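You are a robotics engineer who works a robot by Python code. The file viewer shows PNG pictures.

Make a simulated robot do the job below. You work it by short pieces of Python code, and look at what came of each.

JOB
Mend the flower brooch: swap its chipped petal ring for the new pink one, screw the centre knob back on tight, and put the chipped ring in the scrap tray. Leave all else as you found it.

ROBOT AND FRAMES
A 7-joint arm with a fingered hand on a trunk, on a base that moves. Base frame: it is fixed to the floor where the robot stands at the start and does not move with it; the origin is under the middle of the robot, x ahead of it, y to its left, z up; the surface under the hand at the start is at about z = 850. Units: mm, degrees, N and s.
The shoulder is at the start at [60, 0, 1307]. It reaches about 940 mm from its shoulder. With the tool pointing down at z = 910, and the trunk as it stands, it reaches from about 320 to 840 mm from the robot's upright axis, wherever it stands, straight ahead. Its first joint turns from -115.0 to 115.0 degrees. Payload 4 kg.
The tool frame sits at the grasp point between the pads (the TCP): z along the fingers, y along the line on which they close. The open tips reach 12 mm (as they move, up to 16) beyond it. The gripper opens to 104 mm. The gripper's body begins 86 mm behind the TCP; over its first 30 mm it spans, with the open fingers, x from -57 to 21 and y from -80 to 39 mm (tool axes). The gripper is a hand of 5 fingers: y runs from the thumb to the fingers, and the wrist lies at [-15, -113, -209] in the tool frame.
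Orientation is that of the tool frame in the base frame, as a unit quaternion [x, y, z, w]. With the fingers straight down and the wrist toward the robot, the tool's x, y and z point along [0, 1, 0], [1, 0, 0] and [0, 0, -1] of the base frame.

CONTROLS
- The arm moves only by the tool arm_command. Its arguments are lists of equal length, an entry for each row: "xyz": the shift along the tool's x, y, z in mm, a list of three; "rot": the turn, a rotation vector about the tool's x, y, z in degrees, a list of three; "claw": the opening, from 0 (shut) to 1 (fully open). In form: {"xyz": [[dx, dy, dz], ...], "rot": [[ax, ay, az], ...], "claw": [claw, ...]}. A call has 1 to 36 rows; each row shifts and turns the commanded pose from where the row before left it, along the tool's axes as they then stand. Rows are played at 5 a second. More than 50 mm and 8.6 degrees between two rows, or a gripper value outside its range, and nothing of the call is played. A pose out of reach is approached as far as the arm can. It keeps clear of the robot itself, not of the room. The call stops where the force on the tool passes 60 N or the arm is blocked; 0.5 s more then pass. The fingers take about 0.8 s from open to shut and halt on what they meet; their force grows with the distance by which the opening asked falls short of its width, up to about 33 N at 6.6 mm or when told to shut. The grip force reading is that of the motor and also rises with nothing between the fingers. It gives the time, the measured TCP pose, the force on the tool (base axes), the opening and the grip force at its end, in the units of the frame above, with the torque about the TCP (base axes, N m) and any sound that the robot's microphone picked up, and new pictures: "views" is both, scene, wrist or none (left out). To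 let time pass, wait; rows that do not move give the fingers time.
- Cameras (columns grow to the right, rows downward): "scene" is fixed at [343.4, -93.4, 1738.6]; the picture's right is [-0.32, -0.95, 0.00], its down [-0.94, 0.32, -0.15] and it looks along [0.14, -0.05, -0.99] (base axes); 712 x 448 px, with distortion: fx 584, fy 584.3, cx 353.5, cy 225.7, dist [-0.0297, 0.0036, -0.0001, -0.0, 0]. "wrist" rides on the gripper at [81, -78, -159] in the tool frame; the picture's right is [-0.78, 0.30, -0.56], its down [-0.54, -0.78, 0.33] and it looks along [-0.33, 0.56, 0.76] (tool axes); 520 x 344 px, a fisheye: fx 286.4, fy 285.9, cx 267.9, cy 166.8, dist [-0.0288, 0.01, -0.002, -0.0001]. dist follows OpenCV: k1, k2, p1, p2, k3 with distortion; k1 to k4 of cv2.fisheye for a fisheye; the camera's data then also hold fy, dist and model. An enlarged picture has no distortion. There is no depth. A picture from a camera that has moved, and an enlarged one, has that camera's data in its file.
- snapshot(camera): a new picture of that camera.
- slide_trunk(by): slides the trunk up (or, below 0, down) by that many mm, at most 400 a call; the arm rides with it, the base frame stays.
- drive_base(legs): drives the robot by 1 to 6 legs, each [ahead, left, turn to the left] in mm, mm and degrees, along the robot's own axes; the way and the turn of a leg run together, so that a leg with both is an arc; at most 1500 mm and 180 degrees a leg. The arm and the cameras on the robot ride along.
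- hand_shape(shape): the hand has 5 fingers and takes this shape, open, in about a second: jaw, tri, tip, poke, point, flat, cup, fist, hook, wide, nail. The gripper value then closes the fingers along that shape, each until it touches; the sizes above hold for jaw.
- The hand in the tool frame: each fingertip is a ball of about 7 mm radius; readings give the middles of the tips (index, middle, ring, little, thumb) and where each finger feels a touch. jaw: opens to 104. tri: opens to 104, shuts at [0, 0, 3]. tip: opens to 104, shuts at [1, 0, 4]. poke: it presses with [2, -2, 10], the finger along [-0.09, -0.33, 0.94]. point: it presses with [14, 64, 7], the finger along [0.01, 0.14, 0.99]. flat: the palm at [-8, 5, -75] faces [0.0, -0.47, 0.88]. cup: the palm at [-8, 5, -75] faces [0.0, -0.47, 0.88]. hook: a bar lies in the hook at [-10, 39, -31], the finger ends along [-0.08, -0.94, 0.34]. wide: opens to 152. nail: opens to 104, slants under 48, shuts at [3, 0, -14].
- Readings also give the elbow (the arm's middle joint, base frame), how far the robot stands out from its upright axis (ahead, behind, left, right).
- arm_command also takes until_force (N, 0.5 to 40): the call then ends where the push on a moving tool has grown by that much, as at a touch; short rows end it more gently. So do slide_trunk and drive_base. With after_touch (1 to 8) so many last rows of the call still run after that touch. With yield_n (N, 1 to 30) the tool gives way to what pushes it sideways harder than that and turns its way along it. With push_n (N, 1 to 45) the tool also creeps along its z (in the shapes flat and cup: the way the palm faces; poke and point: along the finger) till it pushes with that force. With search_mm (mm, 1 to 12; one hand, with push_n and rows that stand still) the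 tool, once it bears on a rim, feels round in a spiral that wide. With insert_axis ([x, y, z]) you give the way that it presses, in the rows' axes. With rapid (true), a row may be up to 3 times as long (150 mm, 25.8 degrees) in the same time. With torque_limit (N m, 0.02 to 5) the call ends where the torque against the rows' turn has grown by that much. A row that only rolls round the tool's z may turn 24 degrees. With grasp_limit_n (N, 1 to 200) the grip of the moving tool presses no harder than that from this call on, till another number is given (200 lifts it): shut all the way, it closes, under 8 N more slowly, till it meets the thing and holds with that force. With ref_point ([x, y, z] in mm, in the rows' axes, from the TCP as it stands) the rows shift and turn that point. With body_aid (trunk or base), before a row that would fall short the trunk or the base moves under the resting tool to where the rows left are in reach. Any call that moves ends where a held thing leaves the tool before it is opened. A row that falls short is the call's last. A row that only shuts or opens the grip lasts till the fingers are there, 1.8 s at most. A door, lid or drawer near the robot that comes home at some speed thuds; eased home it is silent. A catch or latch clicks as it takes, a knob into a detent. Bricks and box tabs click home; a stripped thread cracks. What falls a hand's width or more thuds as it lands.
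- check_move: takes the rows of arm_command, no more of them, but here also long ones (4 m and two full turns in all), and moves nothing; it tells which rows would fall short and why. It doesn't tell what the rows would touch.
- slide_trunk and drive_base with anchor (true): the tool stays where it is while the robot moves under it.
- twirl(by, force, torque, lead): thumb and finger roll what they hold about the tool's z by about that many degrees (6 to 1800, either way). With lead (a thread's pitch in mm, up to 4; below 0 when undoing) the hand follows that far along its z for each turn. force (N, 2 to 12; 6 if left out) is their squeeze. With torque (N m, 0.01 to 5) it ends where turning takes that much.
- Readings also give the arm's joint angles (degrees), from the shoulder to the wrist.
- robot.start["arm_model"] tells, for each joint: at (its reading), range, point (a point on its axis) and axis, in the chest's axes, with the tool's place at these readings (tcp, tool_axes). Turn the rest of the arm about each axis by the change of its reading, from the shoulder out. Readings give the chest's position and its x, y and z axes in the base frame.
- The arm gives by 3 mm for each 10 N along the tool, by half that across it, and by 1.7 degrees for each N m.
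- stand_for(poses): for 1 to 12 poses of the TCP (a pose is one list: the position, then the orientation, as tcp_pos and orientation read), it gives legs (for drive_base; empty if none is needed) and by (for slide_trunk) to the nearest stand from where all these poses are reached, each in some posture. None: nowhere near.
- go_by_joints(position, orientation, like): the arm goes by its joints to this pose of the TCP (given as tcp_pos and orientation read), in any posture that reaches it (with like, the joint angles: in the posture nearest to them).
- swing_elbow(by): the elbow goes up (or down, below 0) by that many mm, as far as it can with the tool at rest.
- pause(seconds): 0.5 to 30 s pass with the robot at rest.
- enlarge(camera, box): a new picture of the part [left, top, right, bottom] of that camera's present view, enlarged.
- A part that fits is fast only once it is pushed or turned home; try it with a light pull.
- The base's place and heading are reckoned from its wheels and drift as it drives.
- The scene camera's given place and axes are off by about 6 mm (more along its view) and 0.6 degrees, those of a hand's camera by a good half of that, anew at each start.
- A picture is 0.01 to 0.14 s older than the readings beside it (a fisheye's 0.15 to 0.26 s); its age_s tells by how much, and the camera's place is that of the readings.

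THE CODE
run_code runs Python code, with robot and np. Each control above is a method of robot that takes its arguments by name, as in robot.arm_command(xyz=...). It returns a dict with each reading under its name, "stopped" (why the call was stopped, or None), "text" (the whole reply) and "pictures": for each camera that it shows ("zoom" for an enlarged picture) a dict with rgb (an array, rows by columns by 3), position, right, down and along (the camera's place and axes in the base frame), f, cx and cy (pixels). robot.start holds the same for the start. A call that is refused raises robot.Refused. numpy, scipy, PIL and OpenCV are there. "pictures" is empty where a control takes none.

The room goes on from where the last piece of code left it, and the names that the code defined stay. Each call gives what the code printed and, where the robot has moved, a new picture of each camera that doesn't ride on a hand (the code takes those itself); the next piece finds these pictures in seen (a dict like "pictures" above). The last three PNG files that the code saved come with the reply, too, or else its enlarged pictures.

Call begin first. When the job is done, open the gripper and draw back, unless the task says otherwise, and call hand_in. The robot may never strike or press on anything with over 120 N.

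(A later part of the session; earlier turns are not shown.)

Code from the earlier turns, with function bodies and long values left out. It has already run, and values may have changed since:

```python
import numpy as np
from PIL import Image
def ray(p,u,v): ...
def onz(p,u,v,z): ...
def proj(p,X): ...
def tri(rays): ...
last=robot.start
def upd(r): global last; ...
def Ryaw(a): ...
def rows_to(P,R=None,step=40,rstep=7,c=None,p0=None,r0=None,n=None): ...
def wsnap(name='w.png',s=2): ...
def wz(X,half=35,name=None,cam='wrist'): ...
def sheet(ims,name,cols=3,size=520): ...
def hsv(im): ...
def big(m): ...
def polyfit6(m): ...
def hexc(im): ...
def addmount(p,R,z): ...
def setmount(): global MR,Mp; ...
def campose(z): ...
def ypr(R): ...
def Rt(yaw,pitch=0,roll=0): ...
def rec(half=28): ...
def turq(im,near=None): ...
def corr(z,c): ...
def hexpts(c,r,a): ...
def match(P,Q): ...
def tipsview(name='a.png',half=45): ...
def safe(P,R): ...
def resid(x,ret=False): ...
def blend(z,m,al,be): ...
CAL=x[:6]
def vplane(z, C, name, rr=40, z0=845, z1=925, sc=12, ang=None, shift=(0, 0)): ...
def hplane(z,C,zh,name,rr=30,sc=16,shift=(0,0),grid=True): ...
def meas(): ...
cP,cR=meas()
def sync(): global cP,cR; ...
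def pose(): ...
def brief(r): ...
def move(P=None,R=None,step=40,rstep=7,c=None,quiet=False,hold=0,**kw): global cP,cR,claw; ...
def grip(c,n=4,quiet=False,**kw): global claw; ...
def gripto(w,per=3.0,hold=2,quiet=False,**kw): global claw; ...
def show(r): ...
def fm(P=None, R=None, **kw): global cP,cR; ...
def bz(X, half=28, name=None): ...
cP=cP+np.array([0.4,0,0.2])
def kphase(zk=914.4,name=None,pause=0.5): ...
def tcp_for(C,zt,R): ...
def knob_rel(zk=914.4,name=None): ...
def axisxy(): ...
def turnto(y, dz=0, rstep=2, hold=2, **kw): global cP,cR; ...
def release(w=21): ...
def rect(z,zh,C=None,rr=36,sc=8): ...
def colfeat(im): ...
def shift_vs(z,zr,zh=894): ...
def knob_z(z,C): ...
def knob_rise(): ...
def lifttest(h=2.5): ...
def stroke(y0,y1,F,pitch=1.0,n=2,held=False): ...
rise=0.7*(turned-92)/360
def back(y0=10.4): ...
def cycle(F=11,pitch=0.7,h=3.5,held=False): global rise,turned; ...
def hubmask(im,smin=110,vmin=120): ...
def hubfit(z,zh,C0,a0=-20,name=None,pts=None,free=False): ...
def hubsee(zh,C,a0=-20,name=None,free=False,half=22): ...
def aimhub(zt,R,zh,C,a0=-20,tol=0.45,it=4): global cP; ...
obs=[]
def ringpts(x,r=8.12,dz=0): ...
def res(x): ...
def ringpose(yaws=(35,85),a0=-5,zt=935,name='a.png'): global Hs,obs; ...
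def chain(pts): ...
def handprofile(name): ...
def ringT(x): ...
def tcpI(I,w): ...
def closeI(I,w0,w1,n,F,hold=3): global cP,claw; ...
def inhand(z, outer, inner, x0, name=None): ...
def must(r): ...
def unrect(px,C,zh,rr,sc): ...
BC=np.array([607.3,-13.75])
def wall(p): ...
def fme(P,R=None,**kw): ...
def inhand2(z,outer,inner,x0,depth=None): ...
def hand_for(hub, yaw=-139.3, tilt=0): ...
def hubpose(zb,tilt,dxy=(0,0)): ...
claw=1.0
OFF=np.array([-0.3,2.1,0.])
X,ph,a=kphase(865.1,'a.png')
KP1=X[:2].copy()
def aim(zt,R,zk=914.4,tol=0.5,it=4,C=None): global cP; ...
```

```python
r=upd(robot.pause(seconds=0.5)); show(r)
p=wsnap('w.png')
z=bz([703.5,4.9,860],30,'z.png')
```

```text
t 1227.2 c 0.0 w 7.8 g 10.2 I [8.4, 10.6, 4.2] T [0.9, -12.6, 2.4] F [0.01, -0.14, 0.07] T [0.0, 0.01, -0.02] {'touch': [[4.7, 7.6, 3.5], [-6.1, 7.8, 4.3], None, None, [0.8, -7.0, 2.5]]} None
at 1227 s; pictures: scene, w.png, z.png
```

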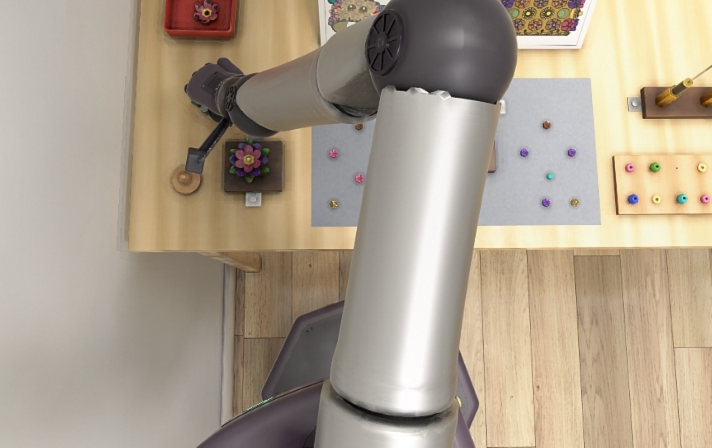

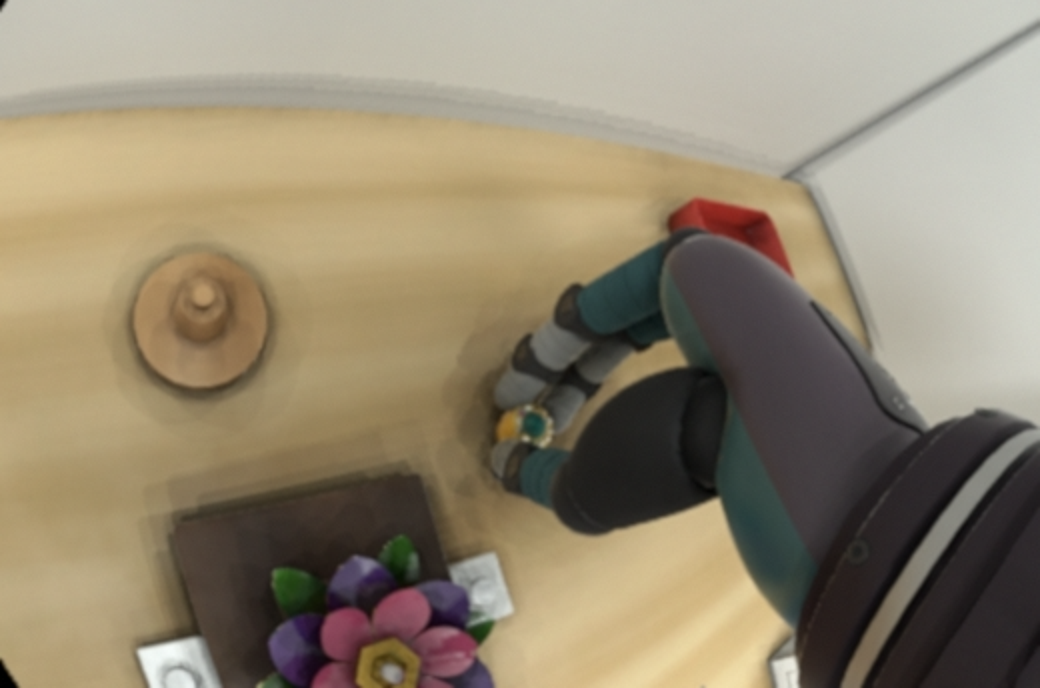

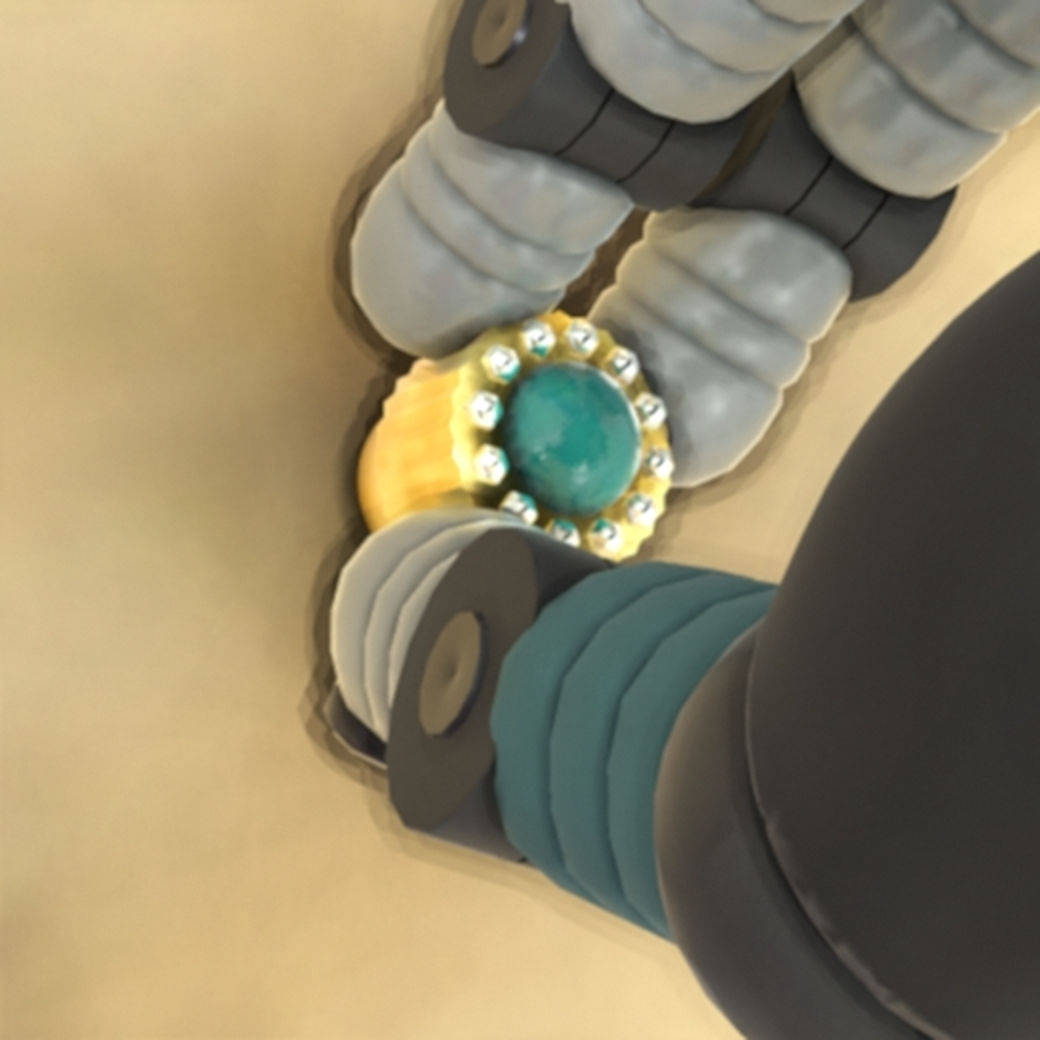

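```python
def inhand(name=None):
    upd(robot.pause(seconds=0.5))
    z=robot.enlarge(camera='wrist',box=[232,182,292,242])['pictures']['zoom']
    q=dict(z); q['position']=cP+cR.apply(Mp); q['right'],q['down'],q['along']=(cR*MR).as_matrix().T
    c,m=turq(z['rgb'],np.array([270,200]))
    X=onz(corr(q,CAL),*c,cP[2]-0.2)
    print('  turq px',c.round(1),'X',X.round(2),'tool',cR.inv().apply(X-cP).round(2),last.get('touch'))
    if name: Image.fromarray(z['rgb']).resize((1040,1040),Image.BICUBIC).save(name)
    return z['rgb'],X
a0,X0=inhand()
r=must(move(cP+[0,0,6],step=1.5,hold=2)); show(r)
a1,X1=inhand()
r=fme(cP+[0,0,30],step=5)
a2,X2=inhand()
print(a0.shape)
sheet([a0,a1,a2],'s.png',size=a0.shape[1])
```

```text
turq px [303.8 266. ] X [703.63   4.15 864.89] tool [-0.89  1.72  0.2 ] [[5.4, 7.4, 4.2], [-5.4, 6.9, 4.0], None, None, [-0.1, -6.7, 2.9]]
t 1229.1 cmd [701.7   4.1 871.1] [30.  0.  0.] err [-1.1  0.8  0.2] [-0.3  0.2 -0.2] F [-0.1, 0.2, 0.14] T [0.01, 0.02, -0.01] w 7.2 g 7.1 stop None
t 1229.1 c 0.0 w 7.2 g 7.1 I [8.4, 10.6, 4.2] T [0.1, -11.8, 3.0] F [-0.1, 0.2, 0.14] T [0.01, 0.02, -0.01] {'touch': [[4.8, 7.0, 3.9], [-6.7, 7.1, 3.3], None, None, [-0.6, -7.1, 2.8]]} None
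  turq px [301.8 266.9] X [703.37   4.21 870.89] tool [-0.71  1.52  0.2 ] [[5.4, 7.8, 3.4], [-5.8, 7.0, 4.5], None, None, [-0.5, -6.7, 3.1]]
t 1231.4 cmd [701.7   4.1 901.1] [30.  0.  0.] err [-0.3  0.8  0.1] [-0.2  0.2 -0.2] F [0.14, -0.2, -0.35] T [-0.01, -0.01, -0.05] w 7.2 g 7.8 stop None
    joints [27.4, 65.3, 31.5, 100.8, 8.5, -8.9, -58.3] elbow [469.5, -197.0, 1405.5] wall 404
  turq px [304.5 268. ] X [703.51   4.15 900.91] tool [-1.04  1.57  0.2 ] [[4.7, 6.9, 3.5], [-7.6, 7.1, 3.4], None, None, [0.8, -7.7, 3.2]]
(520, 520, 3)
at 1232 s; pictures: scene, s.png
```

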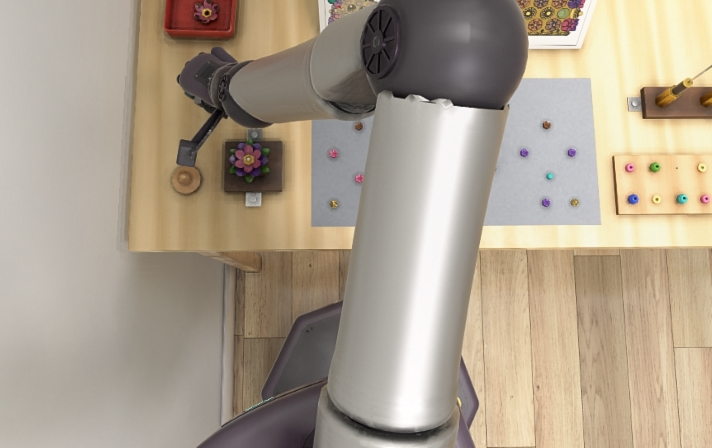

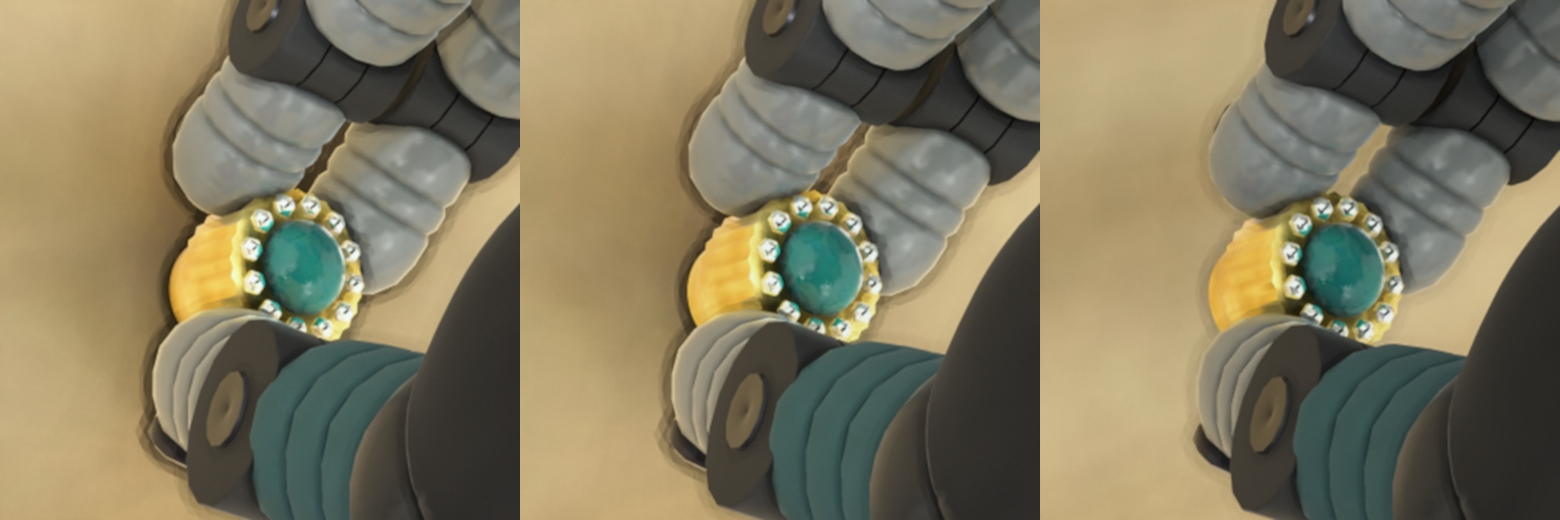

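```python
OFF=np.array([-0.8,1.6,0.])
r=fme([cP[0],cP[1],950],step=10)
r=fme(tcp_for(BC,950,Rt(60)),Rt(60),step=12,rstep=4)
r=fme(tcp_for(BC,945,Rt(100)),Rt(100),step=12,rstep=4)
a3,X3=inhand()
x,t,rms,z=hubsee(898.6,BC,name='h.png')
wsnap('w.png')
```

```text
t 1233.8 cmd [701.6   4.3 950. ] [30.   0.1 -0. ] err [-1.8  0.5  0.7] [-0.2  0.1 -0.2] F [-0.2, 0.26, 0.06] T [0.0, 0.01, -0.02] w 7.2 g 7.0 stop None
    joints [27.0, 56.8, 31.4, 103.9, 10.8, -4.8, -55.9] elbow [449.4, -180.2, 1449.6] wall 394
t 1236.0 cmd [605.8 -14.7 950. ] [60.  0.  0.] err [0.7 0.3 0.5] [-0.   0.1 -0. ] F [-0.46, -0.16, -0.19] T [0.02, -0.02, -0.01] w 7.2 g 7.1 stop None
    joints [47.9, 61.6, 45.0, 111.8, -9.3, 11.1, -75.0] elbow [391.1, -277.2, 1424.7] wall 505
t 1238.7 cmd [606.8 -15.5 945. ] [100.   0.   0.] err [-0.3 -0.8  0.4] [-0.2  0.   0.1] F [-0.48, 0.19, -0.35] T [-0.03, -0.04, 0.0] w 8.0 g 7.4 stop None
    joints [45.9, 70.8, 51.1, 95.8, -20.5, 45.1, -97.9] elbow [415.8, -287.8, 1374.9] wall 507
  turq px [298.5 267.8] X [606.87 -14.38 944.89] tool [-0.39  1.25  0.2 ] [[5.5, 6.8, 3.9], [-5.9, 7.4, 3.9], None, None, [0.5, -6.8, 3.2]]
  hub [607.32 -14.64 898.6  -18.72   1.38  -1.15] rms 0.66 rad 8.26 in tool [-0.81  0.91 46.49]
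at 1240 s; pictures: scene, h.png, w.png
```

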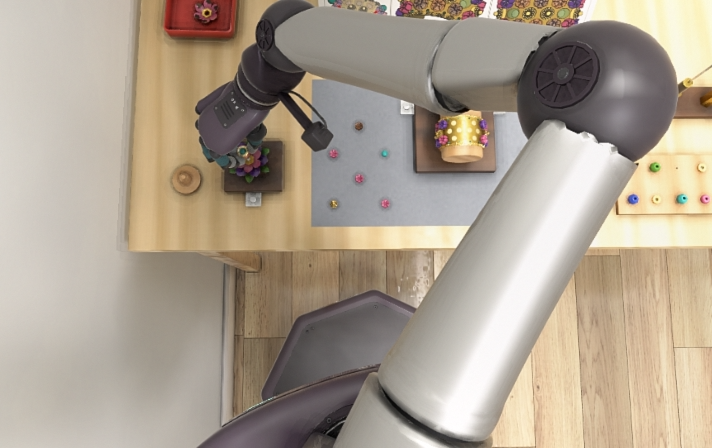

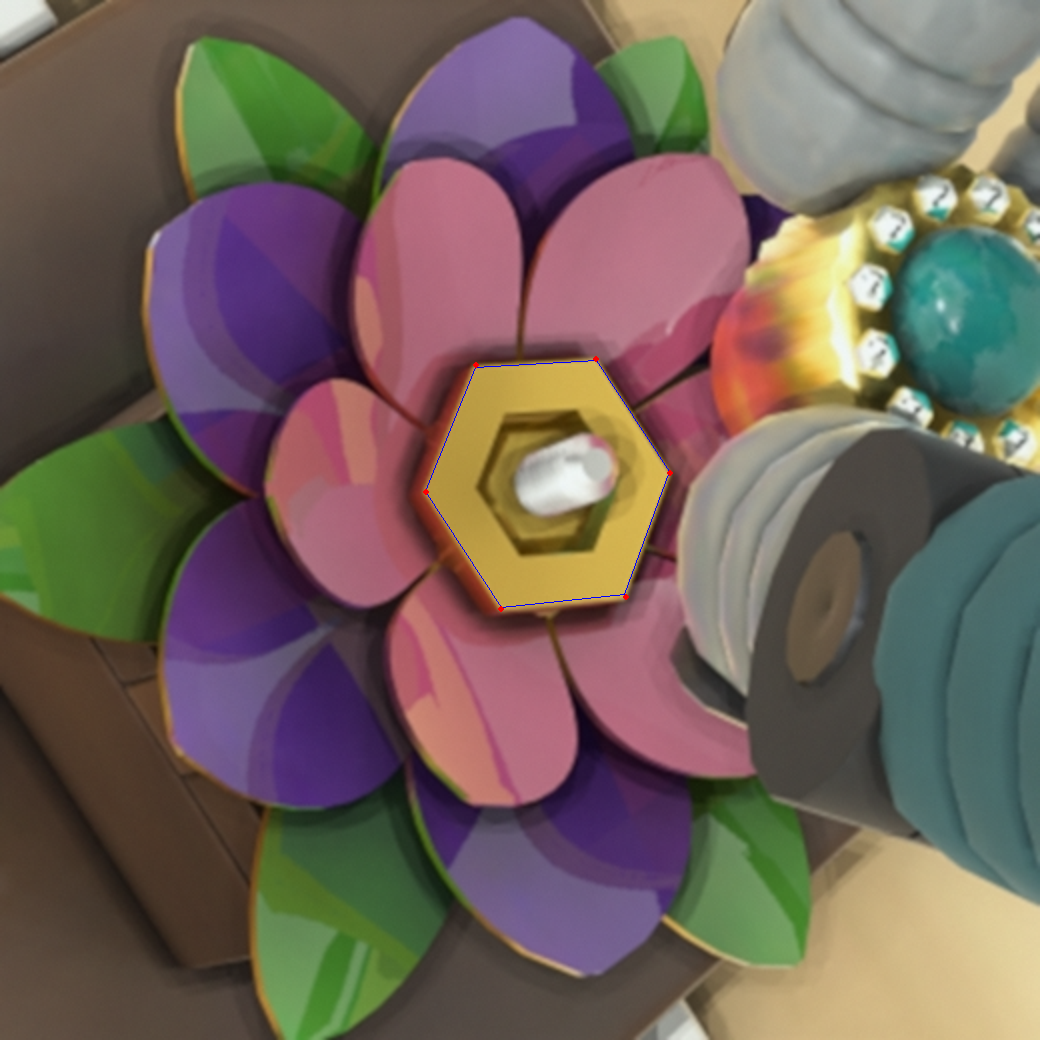

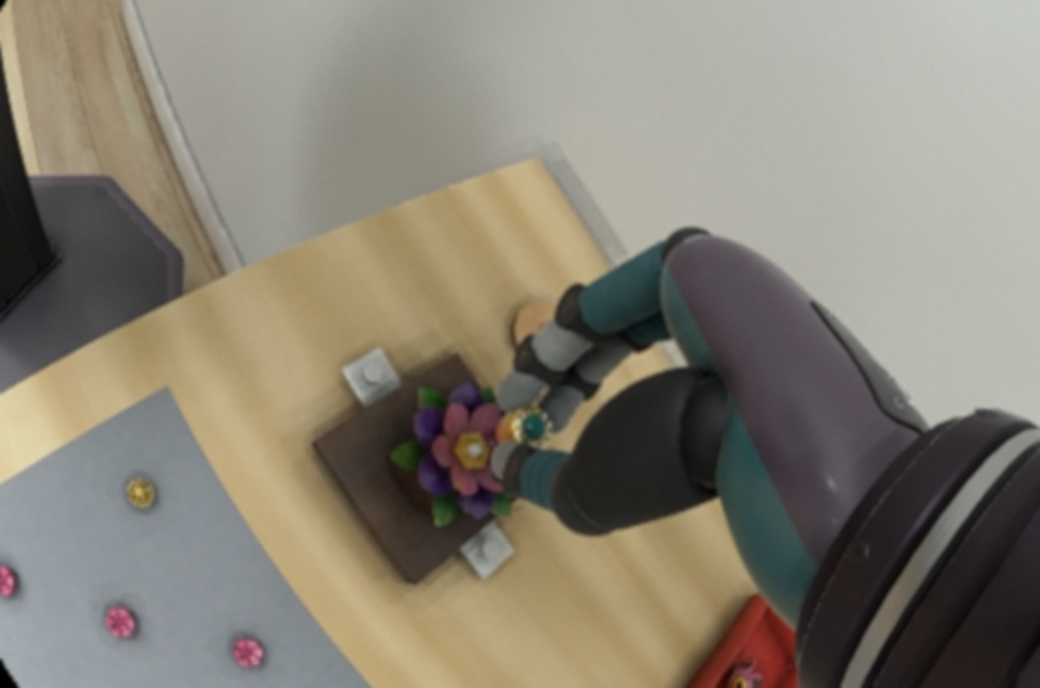

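```python
for j in robot.start['arm_model']['joints'] if isinstance(robot.start['arm_model'],dict) and 'joints' in robot.start['arm_model'] else [robot.start['arm_model']]: print(j)
print(last["joints allow a turn about the tool's z of"])
r=fme(cP+[0,0,-8],step=3)
a3,X3=inhand()
x,t,rms,z=hubsee(898.6,BC,name='h.png')
r=fme(cP+[0,0,-10],step=3)
a4,X4=inhand('z.png')
```

```text
{'at': [73.36, 52.01, 20.36, 93.14, 42.87, 24.73, -100.53], 'range': [[-112.0, 112.0], [-18.0, 155.0], [-147.0, 147.0], [2.0, 152.0], [-164.0, 164.0], [-115.0, 115.0], [-172.0, 172.0]], 'point': [[59.0, 1.3, -99.8], [58.9, 1.4, 0.2], [82.5, -77.8, 64.9], [137.7, -262.7, 215.9], [192.1, -308.8, 129.6], [307.8, -406.9, -53.8], [350.0, -407.0, -109.7]], 'axis': [[0.0009, -0.0011, -1.0], [0.9581, 0.2863, 0.0005], [0.2251, -0.7545, 0.6165], [0.8367, 0.4739, 0.2744], [0.4861, -0.4121, -0.7706], [0.7848, -0.1822, 0.5924], [0.6024, -0.0008, -0.7982]], 'slides': [False, False, False, False, False, False, False], 'tcp': [421.4, -392.1, -262.9], 'tool_axes': [[-0.0001, 1.0, -0.0011], [1.0, 0.0001, 0.0007], [0.0007, -0.0011, -1.0]]}
Traceback (most recent call last):
  File "code102", line 2, in <module>
    print(last["joints allow a turn about the tool's z of"])
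          ~~~~^^^^^^^^^^^^^^^^^^^^^^^^^^^^^^^^^^^^^^^^^^^^^
KeyError: "joints allow a turn about the tool's z of"
at 1240 s; pictures: none, as the robot has not moved
```

```python
r=fme(cP+[0,0,-8],step=3)
a3,X3=inhand()
x,t,rms,z=hubsee(898.6,BC,name='h.png')
r=fme(cP+[0,0,-10],step=3)
a4,X4=inhand('z.png')
```

```text
t 1240.8 cmd [606.7 -15.7 937.1] [100.   0.   0.] err [0.1 0.4 0.2] [-0.2  0.   0.1] F [0.29, 0.05, -0.22] T [0.0, 0.0, -0.02] w 8.0 g 6.7 stop None
    joints [45.5, 71.8, 50.5, 95.3, -20.8, 44.5, -98.1] elbow [420.8, -284.9, 1366.4] wall 503
  turq px [300.1 268.5] X [607.07 -14.23 936.93] tool [-0.58  1.26  0.2 ] [[5.3, 7.2, 4.1], [-5.7, 7.1, 3.5], None, None, [0.5, -7.0, 3.1]]
  hub [606.85 -15.27 898.6  -17.33   2.18   3.56] rms 0.84 rad 8.13 in tool [-0.22  0.28 38.53]
t 1243.1 cmd [606.7 -15.6 927.1] [99.9  0.   0.1] err [ 0.3 -0.1  0.1] [-0.1  0.   0.1] F [0.67, -0.01, -0.27] T [0.0, 0.01, -0.01] w 7.9 g 6.3 stop None
    joints [45.1, 72.9, 49.9, 94.7, -21.2, 43.9, -98.5] elbow [424.3, -286.9, 1361.0] wall 504
  turq px [299.8 268.6] X [607.13 -14.29 926.96] tool [-0.56  1.23  0.2 ] [[5.2, 7.5, 3.8], [-5.9, 6.9, 4.3], None, None, [-0.3, -7.1, 3.2]]
at 1244 s; pictures: scene, h.png, z.png
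```

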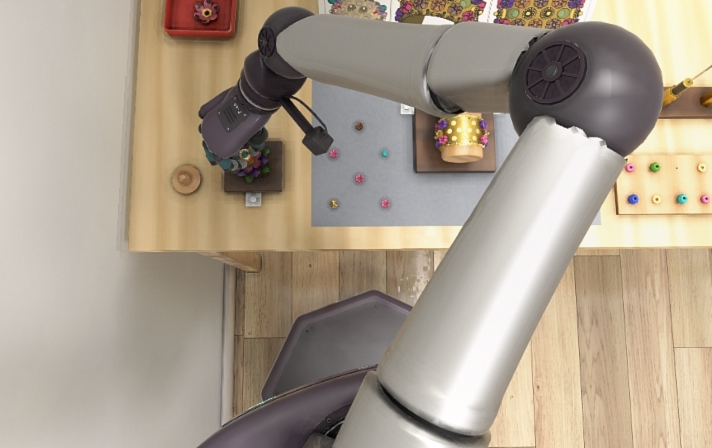

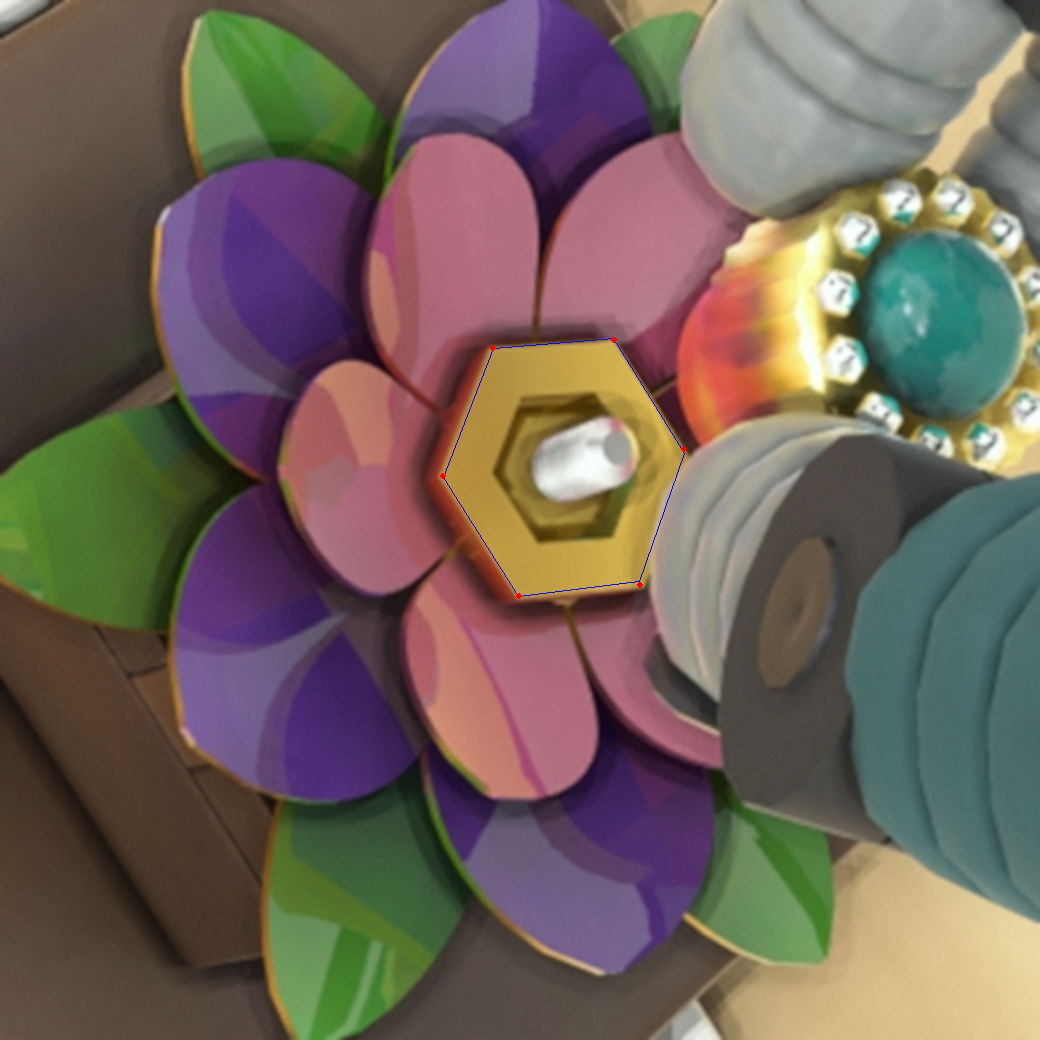

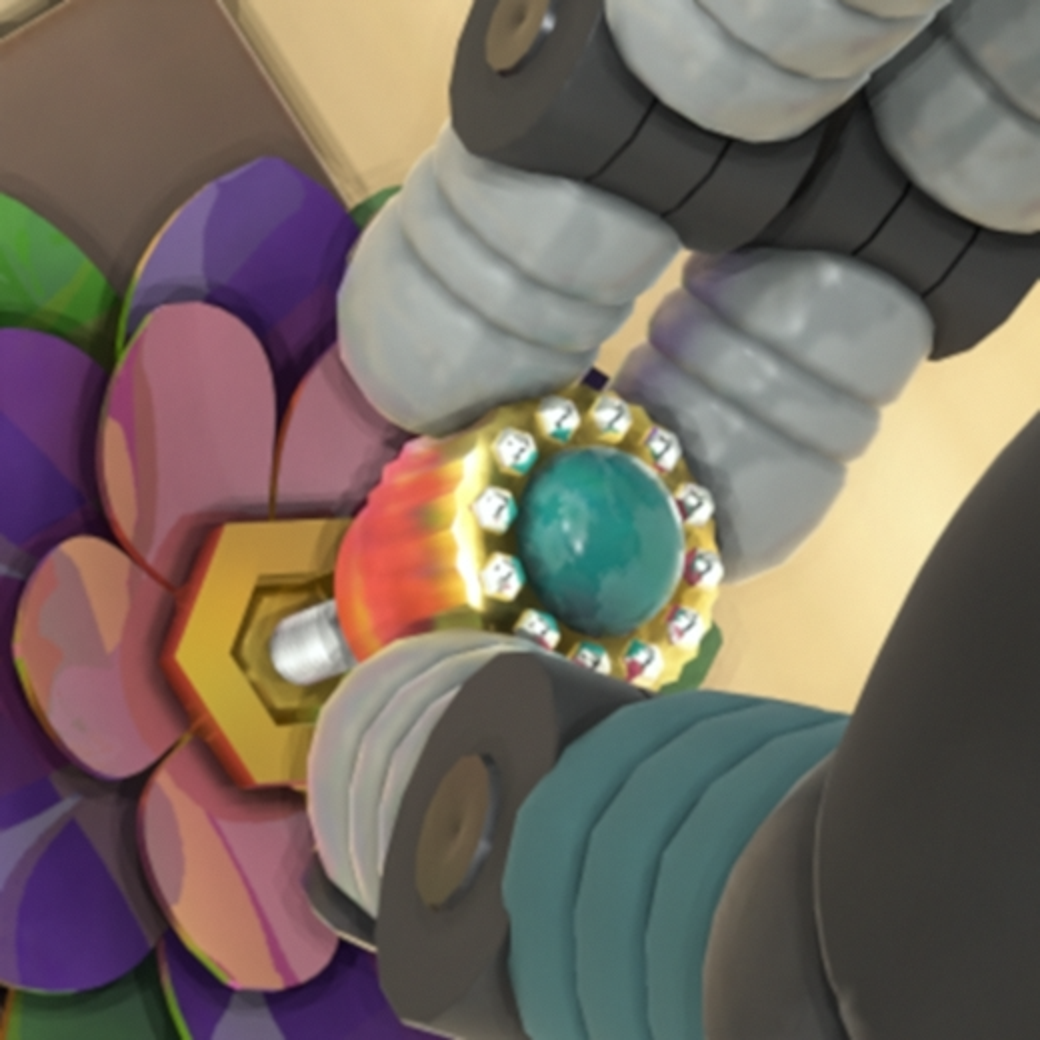

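```python
def relview(name='s.png',zt=None):
    upd(robot.pause(seconds=0.5))
    zt=cP[2] if zt is None else zt
    z=bz([cP[0],cP[1],zt-14],30)
    c,m=turq(z['rgb'],np.array([320,230])); X=onz(corr(z,CAL),*c,zt-0.2)
    ims=[np.array(hplane(z,X,h,None,rr=16,sc=20)) for h in (898.6,zt-16,zt-0.5)]
    sheet(ims,name,size=640); print('knob top',X.round(2)); return z,X
z,X=relview()
```

```text
knob top [607.13 -14.2  926.96]
at 1244 s; pictures: scene, s.png
```

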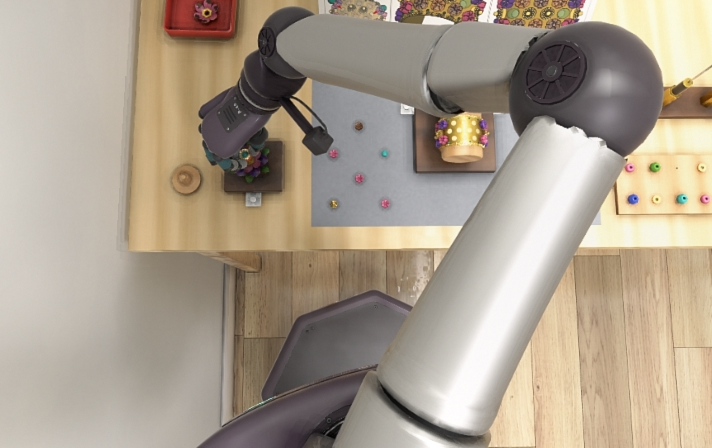

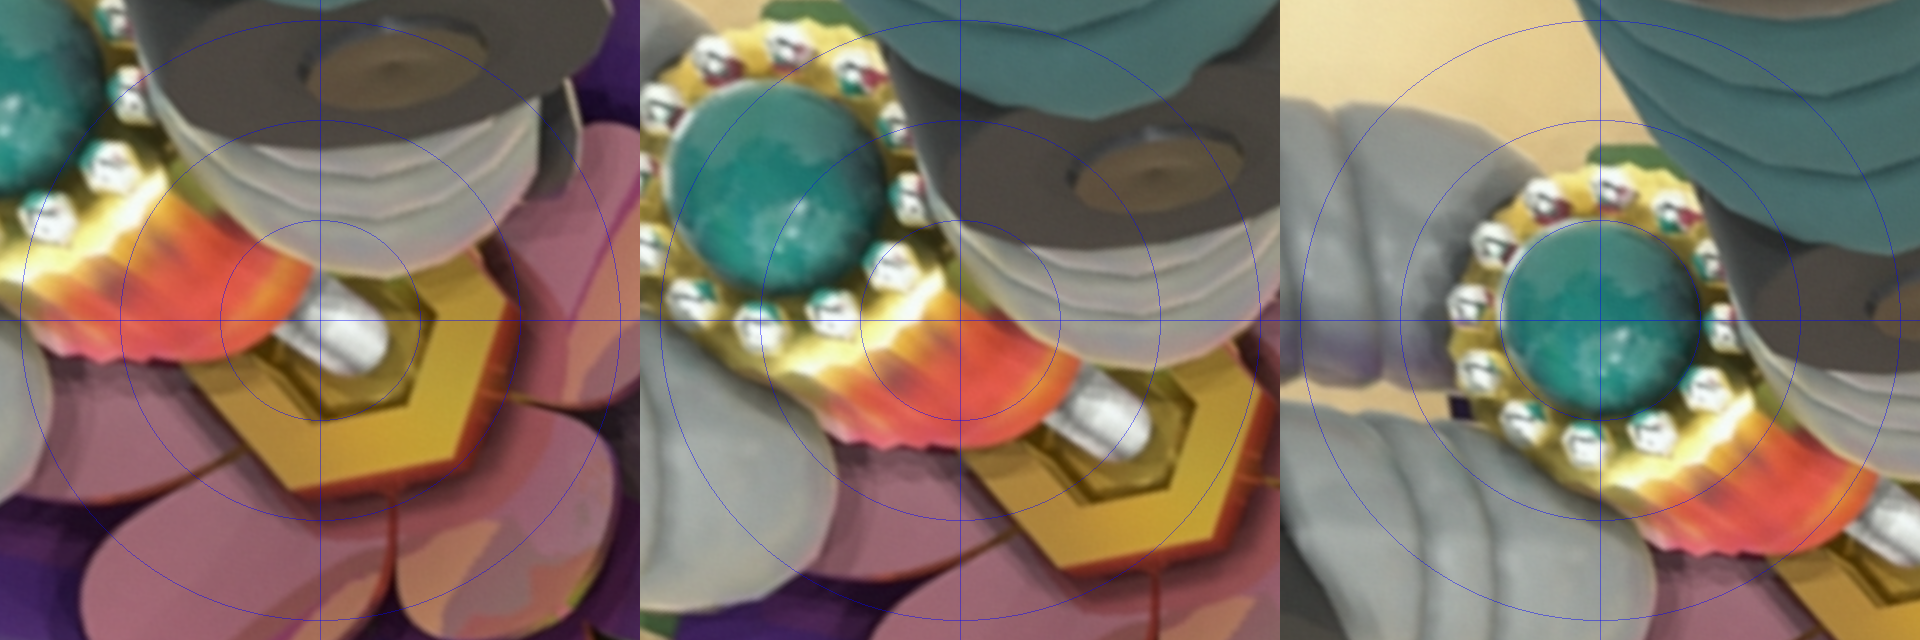

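```python
r=must(move(cP+[-0.4,-0.5,-3],step=1,hold=2))
z,X=relview('s0.png')
for i in range(14):
    r=move(cP+[0,0,-0.7],step=0.7,hold=3,quiet=True)
    F=r['mean force']; print(round(cP[2],1),r['tcp_pos'],F,r['wrist_torque'],r['stopped'],r.get('sound',''))
    if r['stopped'] or F[2]>1.2: break
z,X=relview('s.png'); a,_=inhand('z.png')
```

```text
t 1245.4 cmd [606.4 -16.1 924.2] [99.9  0.   0.1] err [-0.2  0.2 -0.1] [-0.1  0.   0.1] F [-0.23, 0.13, 0.1] T [0.02, 0.0, 0.02] w 7.9 g 6.5 stop None
knob top [606.58 -14.77 923.96]
923.5 [606.1, -15.3, 923.1] [0.1, 0.01, 0.08] [-0.01, 0.03, 0.01] None 
922.8 [607.1, -15.3, 922.5] [0.04, 0.03, 0.08] [0.01, 0.04, 0.0] None 
922.1 [605.8, -16.2, 921.5] [-0.15, 0.12, -0.17] [-0.03, 0.02, -0.01] None 
921.4 [605.7, -14.9, 922.0] [0.02, -0.19, 0.23] [0.0, 0.0, -0.02] None 
920.7 [606.4, -15.9, 920.9] [-0.01, -0.11, -0.09] [0.01, 0.01, -0.01] None 
920.0 [606.7, -17.0, 920.9] [0.18, -0.16, -0.3] [0.0, 0.0, 0.02] None 
919.3 [606.0, -15.4, 919.7] [-0.11, -0.05, -0.71] [0.0, -0.02, 0.01] None 
918.6 [606.1, -15.5, 918.2] [0.19, -0.14, -0.36] [0.02, 0.01, 0.01] None 
917.9 [608.0, -15.5, 917.7] [-0.09, 0.29, -0.32] [0.01, -0.02, -0.01] None 
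917.2 [606.6, -15.1, 918.6] [0.12, 0.06, -0.2] [0.01, -0.03, 0.02] None 
916.5 [606.7, -14.8, 918.2] [-0.14, -0.31, 0.05] [-0.02, 0.0, 0.02] None 
915.8 [606.9, -15.5, 915.9] [0.54, 0.35, -0.29] [0.02, -0.06, 0.02] None 
915.1 [607.0, -15.3, 915.6] [0.33, -0.07, 0.9] [0.0, 0.0, -0.01] None 
914.4 [607.1, -15.3, 915.5] [0.04, 0.27, 1.88] [0.03, 0.01, 0.0] None 
knob top [606.83 -14.45 914.16]
  turq px [301.4 266.5] X [606.77 -14.48 914.16] tool [-0.65  1.54  0.2 ] [[4.1, 6.5, 3.9], [-5.5, 6.7, 3.9], None, None, [0.0, -6.9, 3.0]]
at 1263 s; pictures: scene, s0.png, s.png, z.png
```

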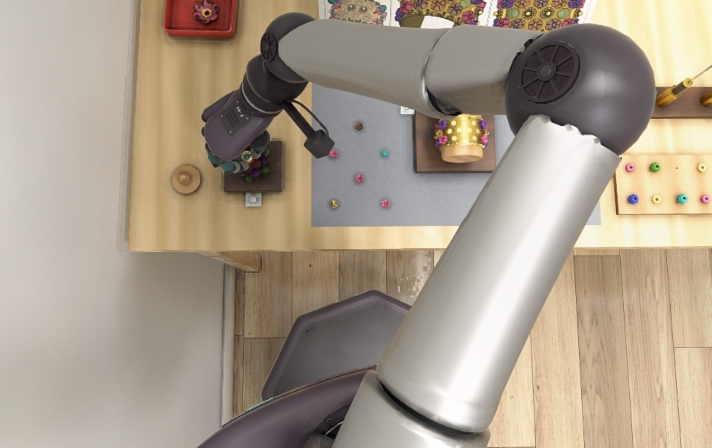

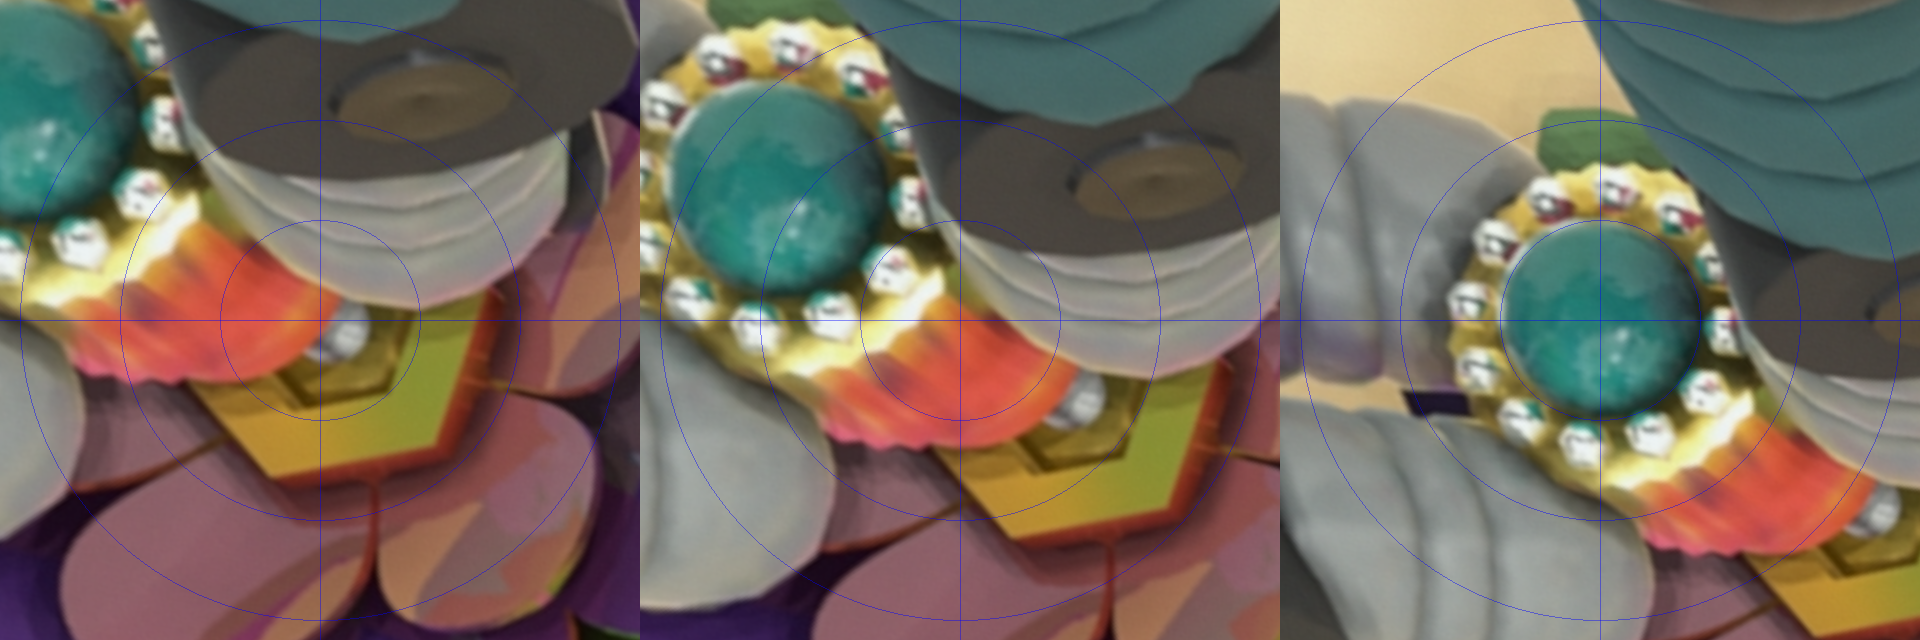

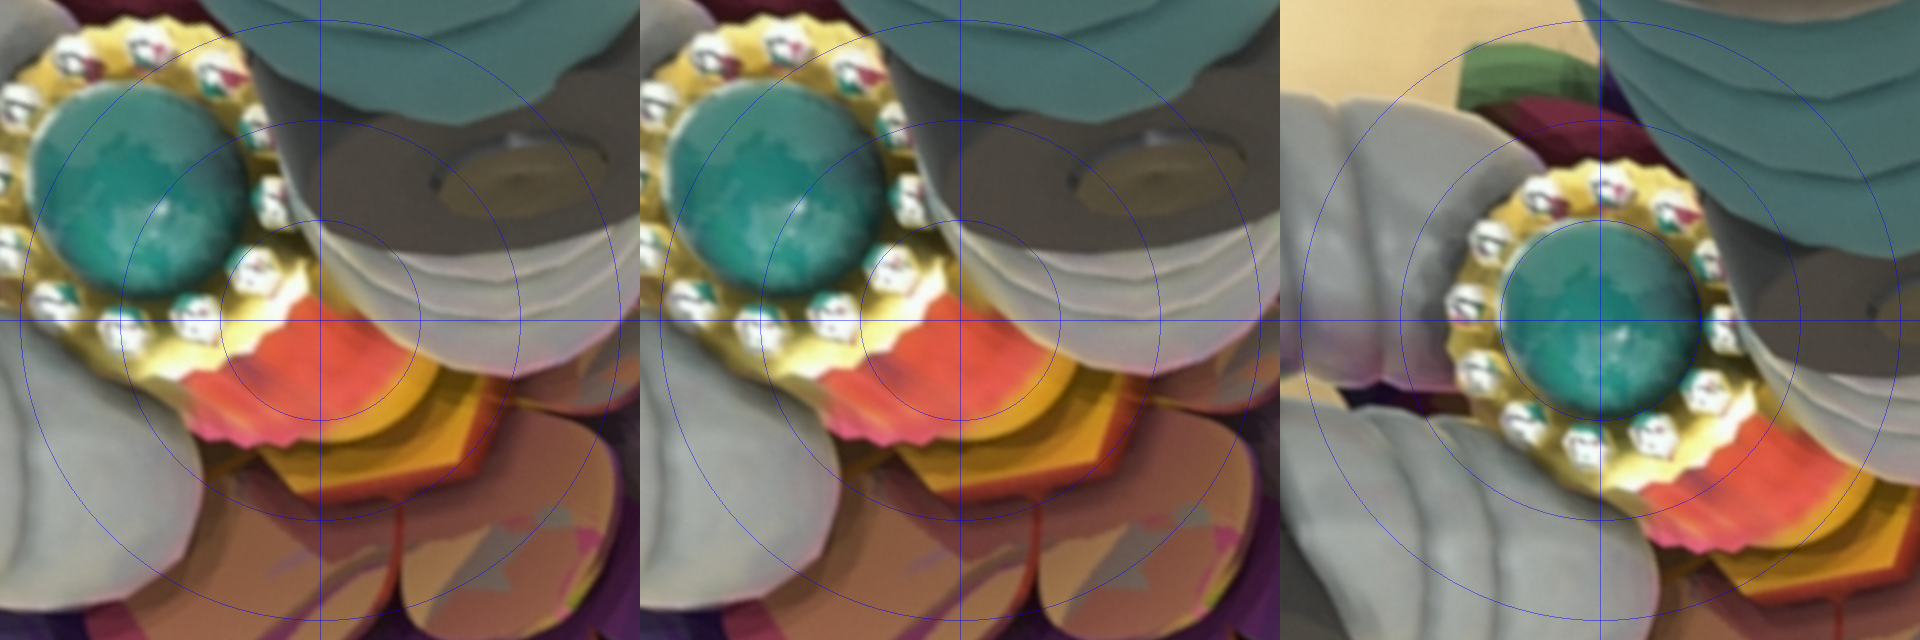

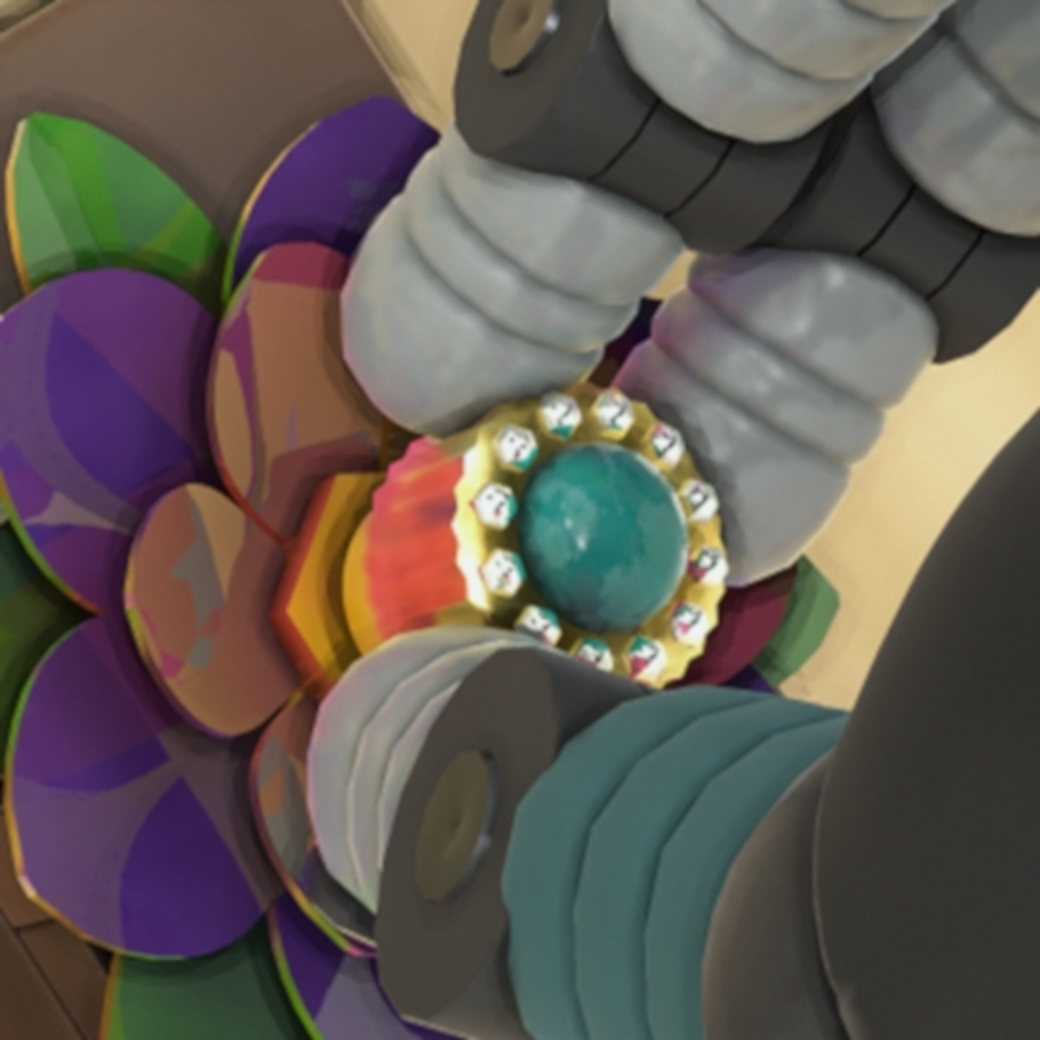

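```python
OFF=np.array([-0.5,1.6,0.])
tot=0
def screwto(y1,dy=20,Ft=2.0,zk=None,tmax=0.1):
    global tot,cP
    y0=ypr(cR)[0]; n=int(np.ceil(abs(y1-y0)/dy))
    for y in np.linspace(y0,y1,n+1)[1:]:
        F=np.array(last.get('mean force',[0,0,Ft]))
        dz=0.7*(y1-y0)/n/360+np.clip(0.25*(F[2]-Ft),-0.4,0.6)
        r=turnto(y,dz=dz,rstep=2.5,hold=3); tot+=abs(y1-y0)/n
        rr=r
        X,ph,a=kphase(cP[2]-0.2 if zk is None else zk)
        print(round(y,1),'tot',round(tot),'z',round(cP[2],1),X.round(1),'ph',round(ph,1),'F',last['mean force'],'T',rr['wrist_torque'],last['wrist_torque'],'w',last['width'],rr['stopped'],rr.get('sound',''))
        if rr['stopped'] or abs(last['wrist_torque'][2])>tmax or np.linalg.norm(last['mean force'][:2])>3: break
    return rr
X,ph,a=kphase(cP[2]-0.2); print(X,ph,last['mean force'])
r=screwto(40)
z,X=relview('s.png'); a,_=inhand('z.png')
```

```text
[606.77828974 -14.46280068 914.16262996] 24.940824921628906 [0.25, 0.4, 1.56]
79.9 tot 20 z 914.2 [606.9 -14.6 914. ] ph 4.8 F [-0.56, -0.11, 1.77] T [-0.03, -0.02, -0.02] [-0.05, 0.01, 0.0] w 8.4 None 
60.0 tot 40 z 914.1 [606.9 -14.7 913.9] ph 14.6 F [0.16, 0.04, 1.99] T [-0.03, 0.0, 0.01] [-0.02, 0.02, 0.01] w 8.3 None 
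40.0 tot 60 z 914.1 [606.8 -14.5 913.9] ph 25.0 F [0.46, -0.38, 1.37] T [-0.04, 0.01, 0.01] [0.02, 0.01, 0.01] w 7.8 None 
knob top [607.14 -14.76 913.88]
  turq px [304.  266.9] X [606.94 -14.75 913.88] tool [-0.95  1.65  0.2 ] [[4.9, 8.0, 4.0], [-6.2, 8.3, 4.2], None, None, [0.6, -6.0, 3.1]]
at 1273 s; pictures: scene, s.png, z.png
```

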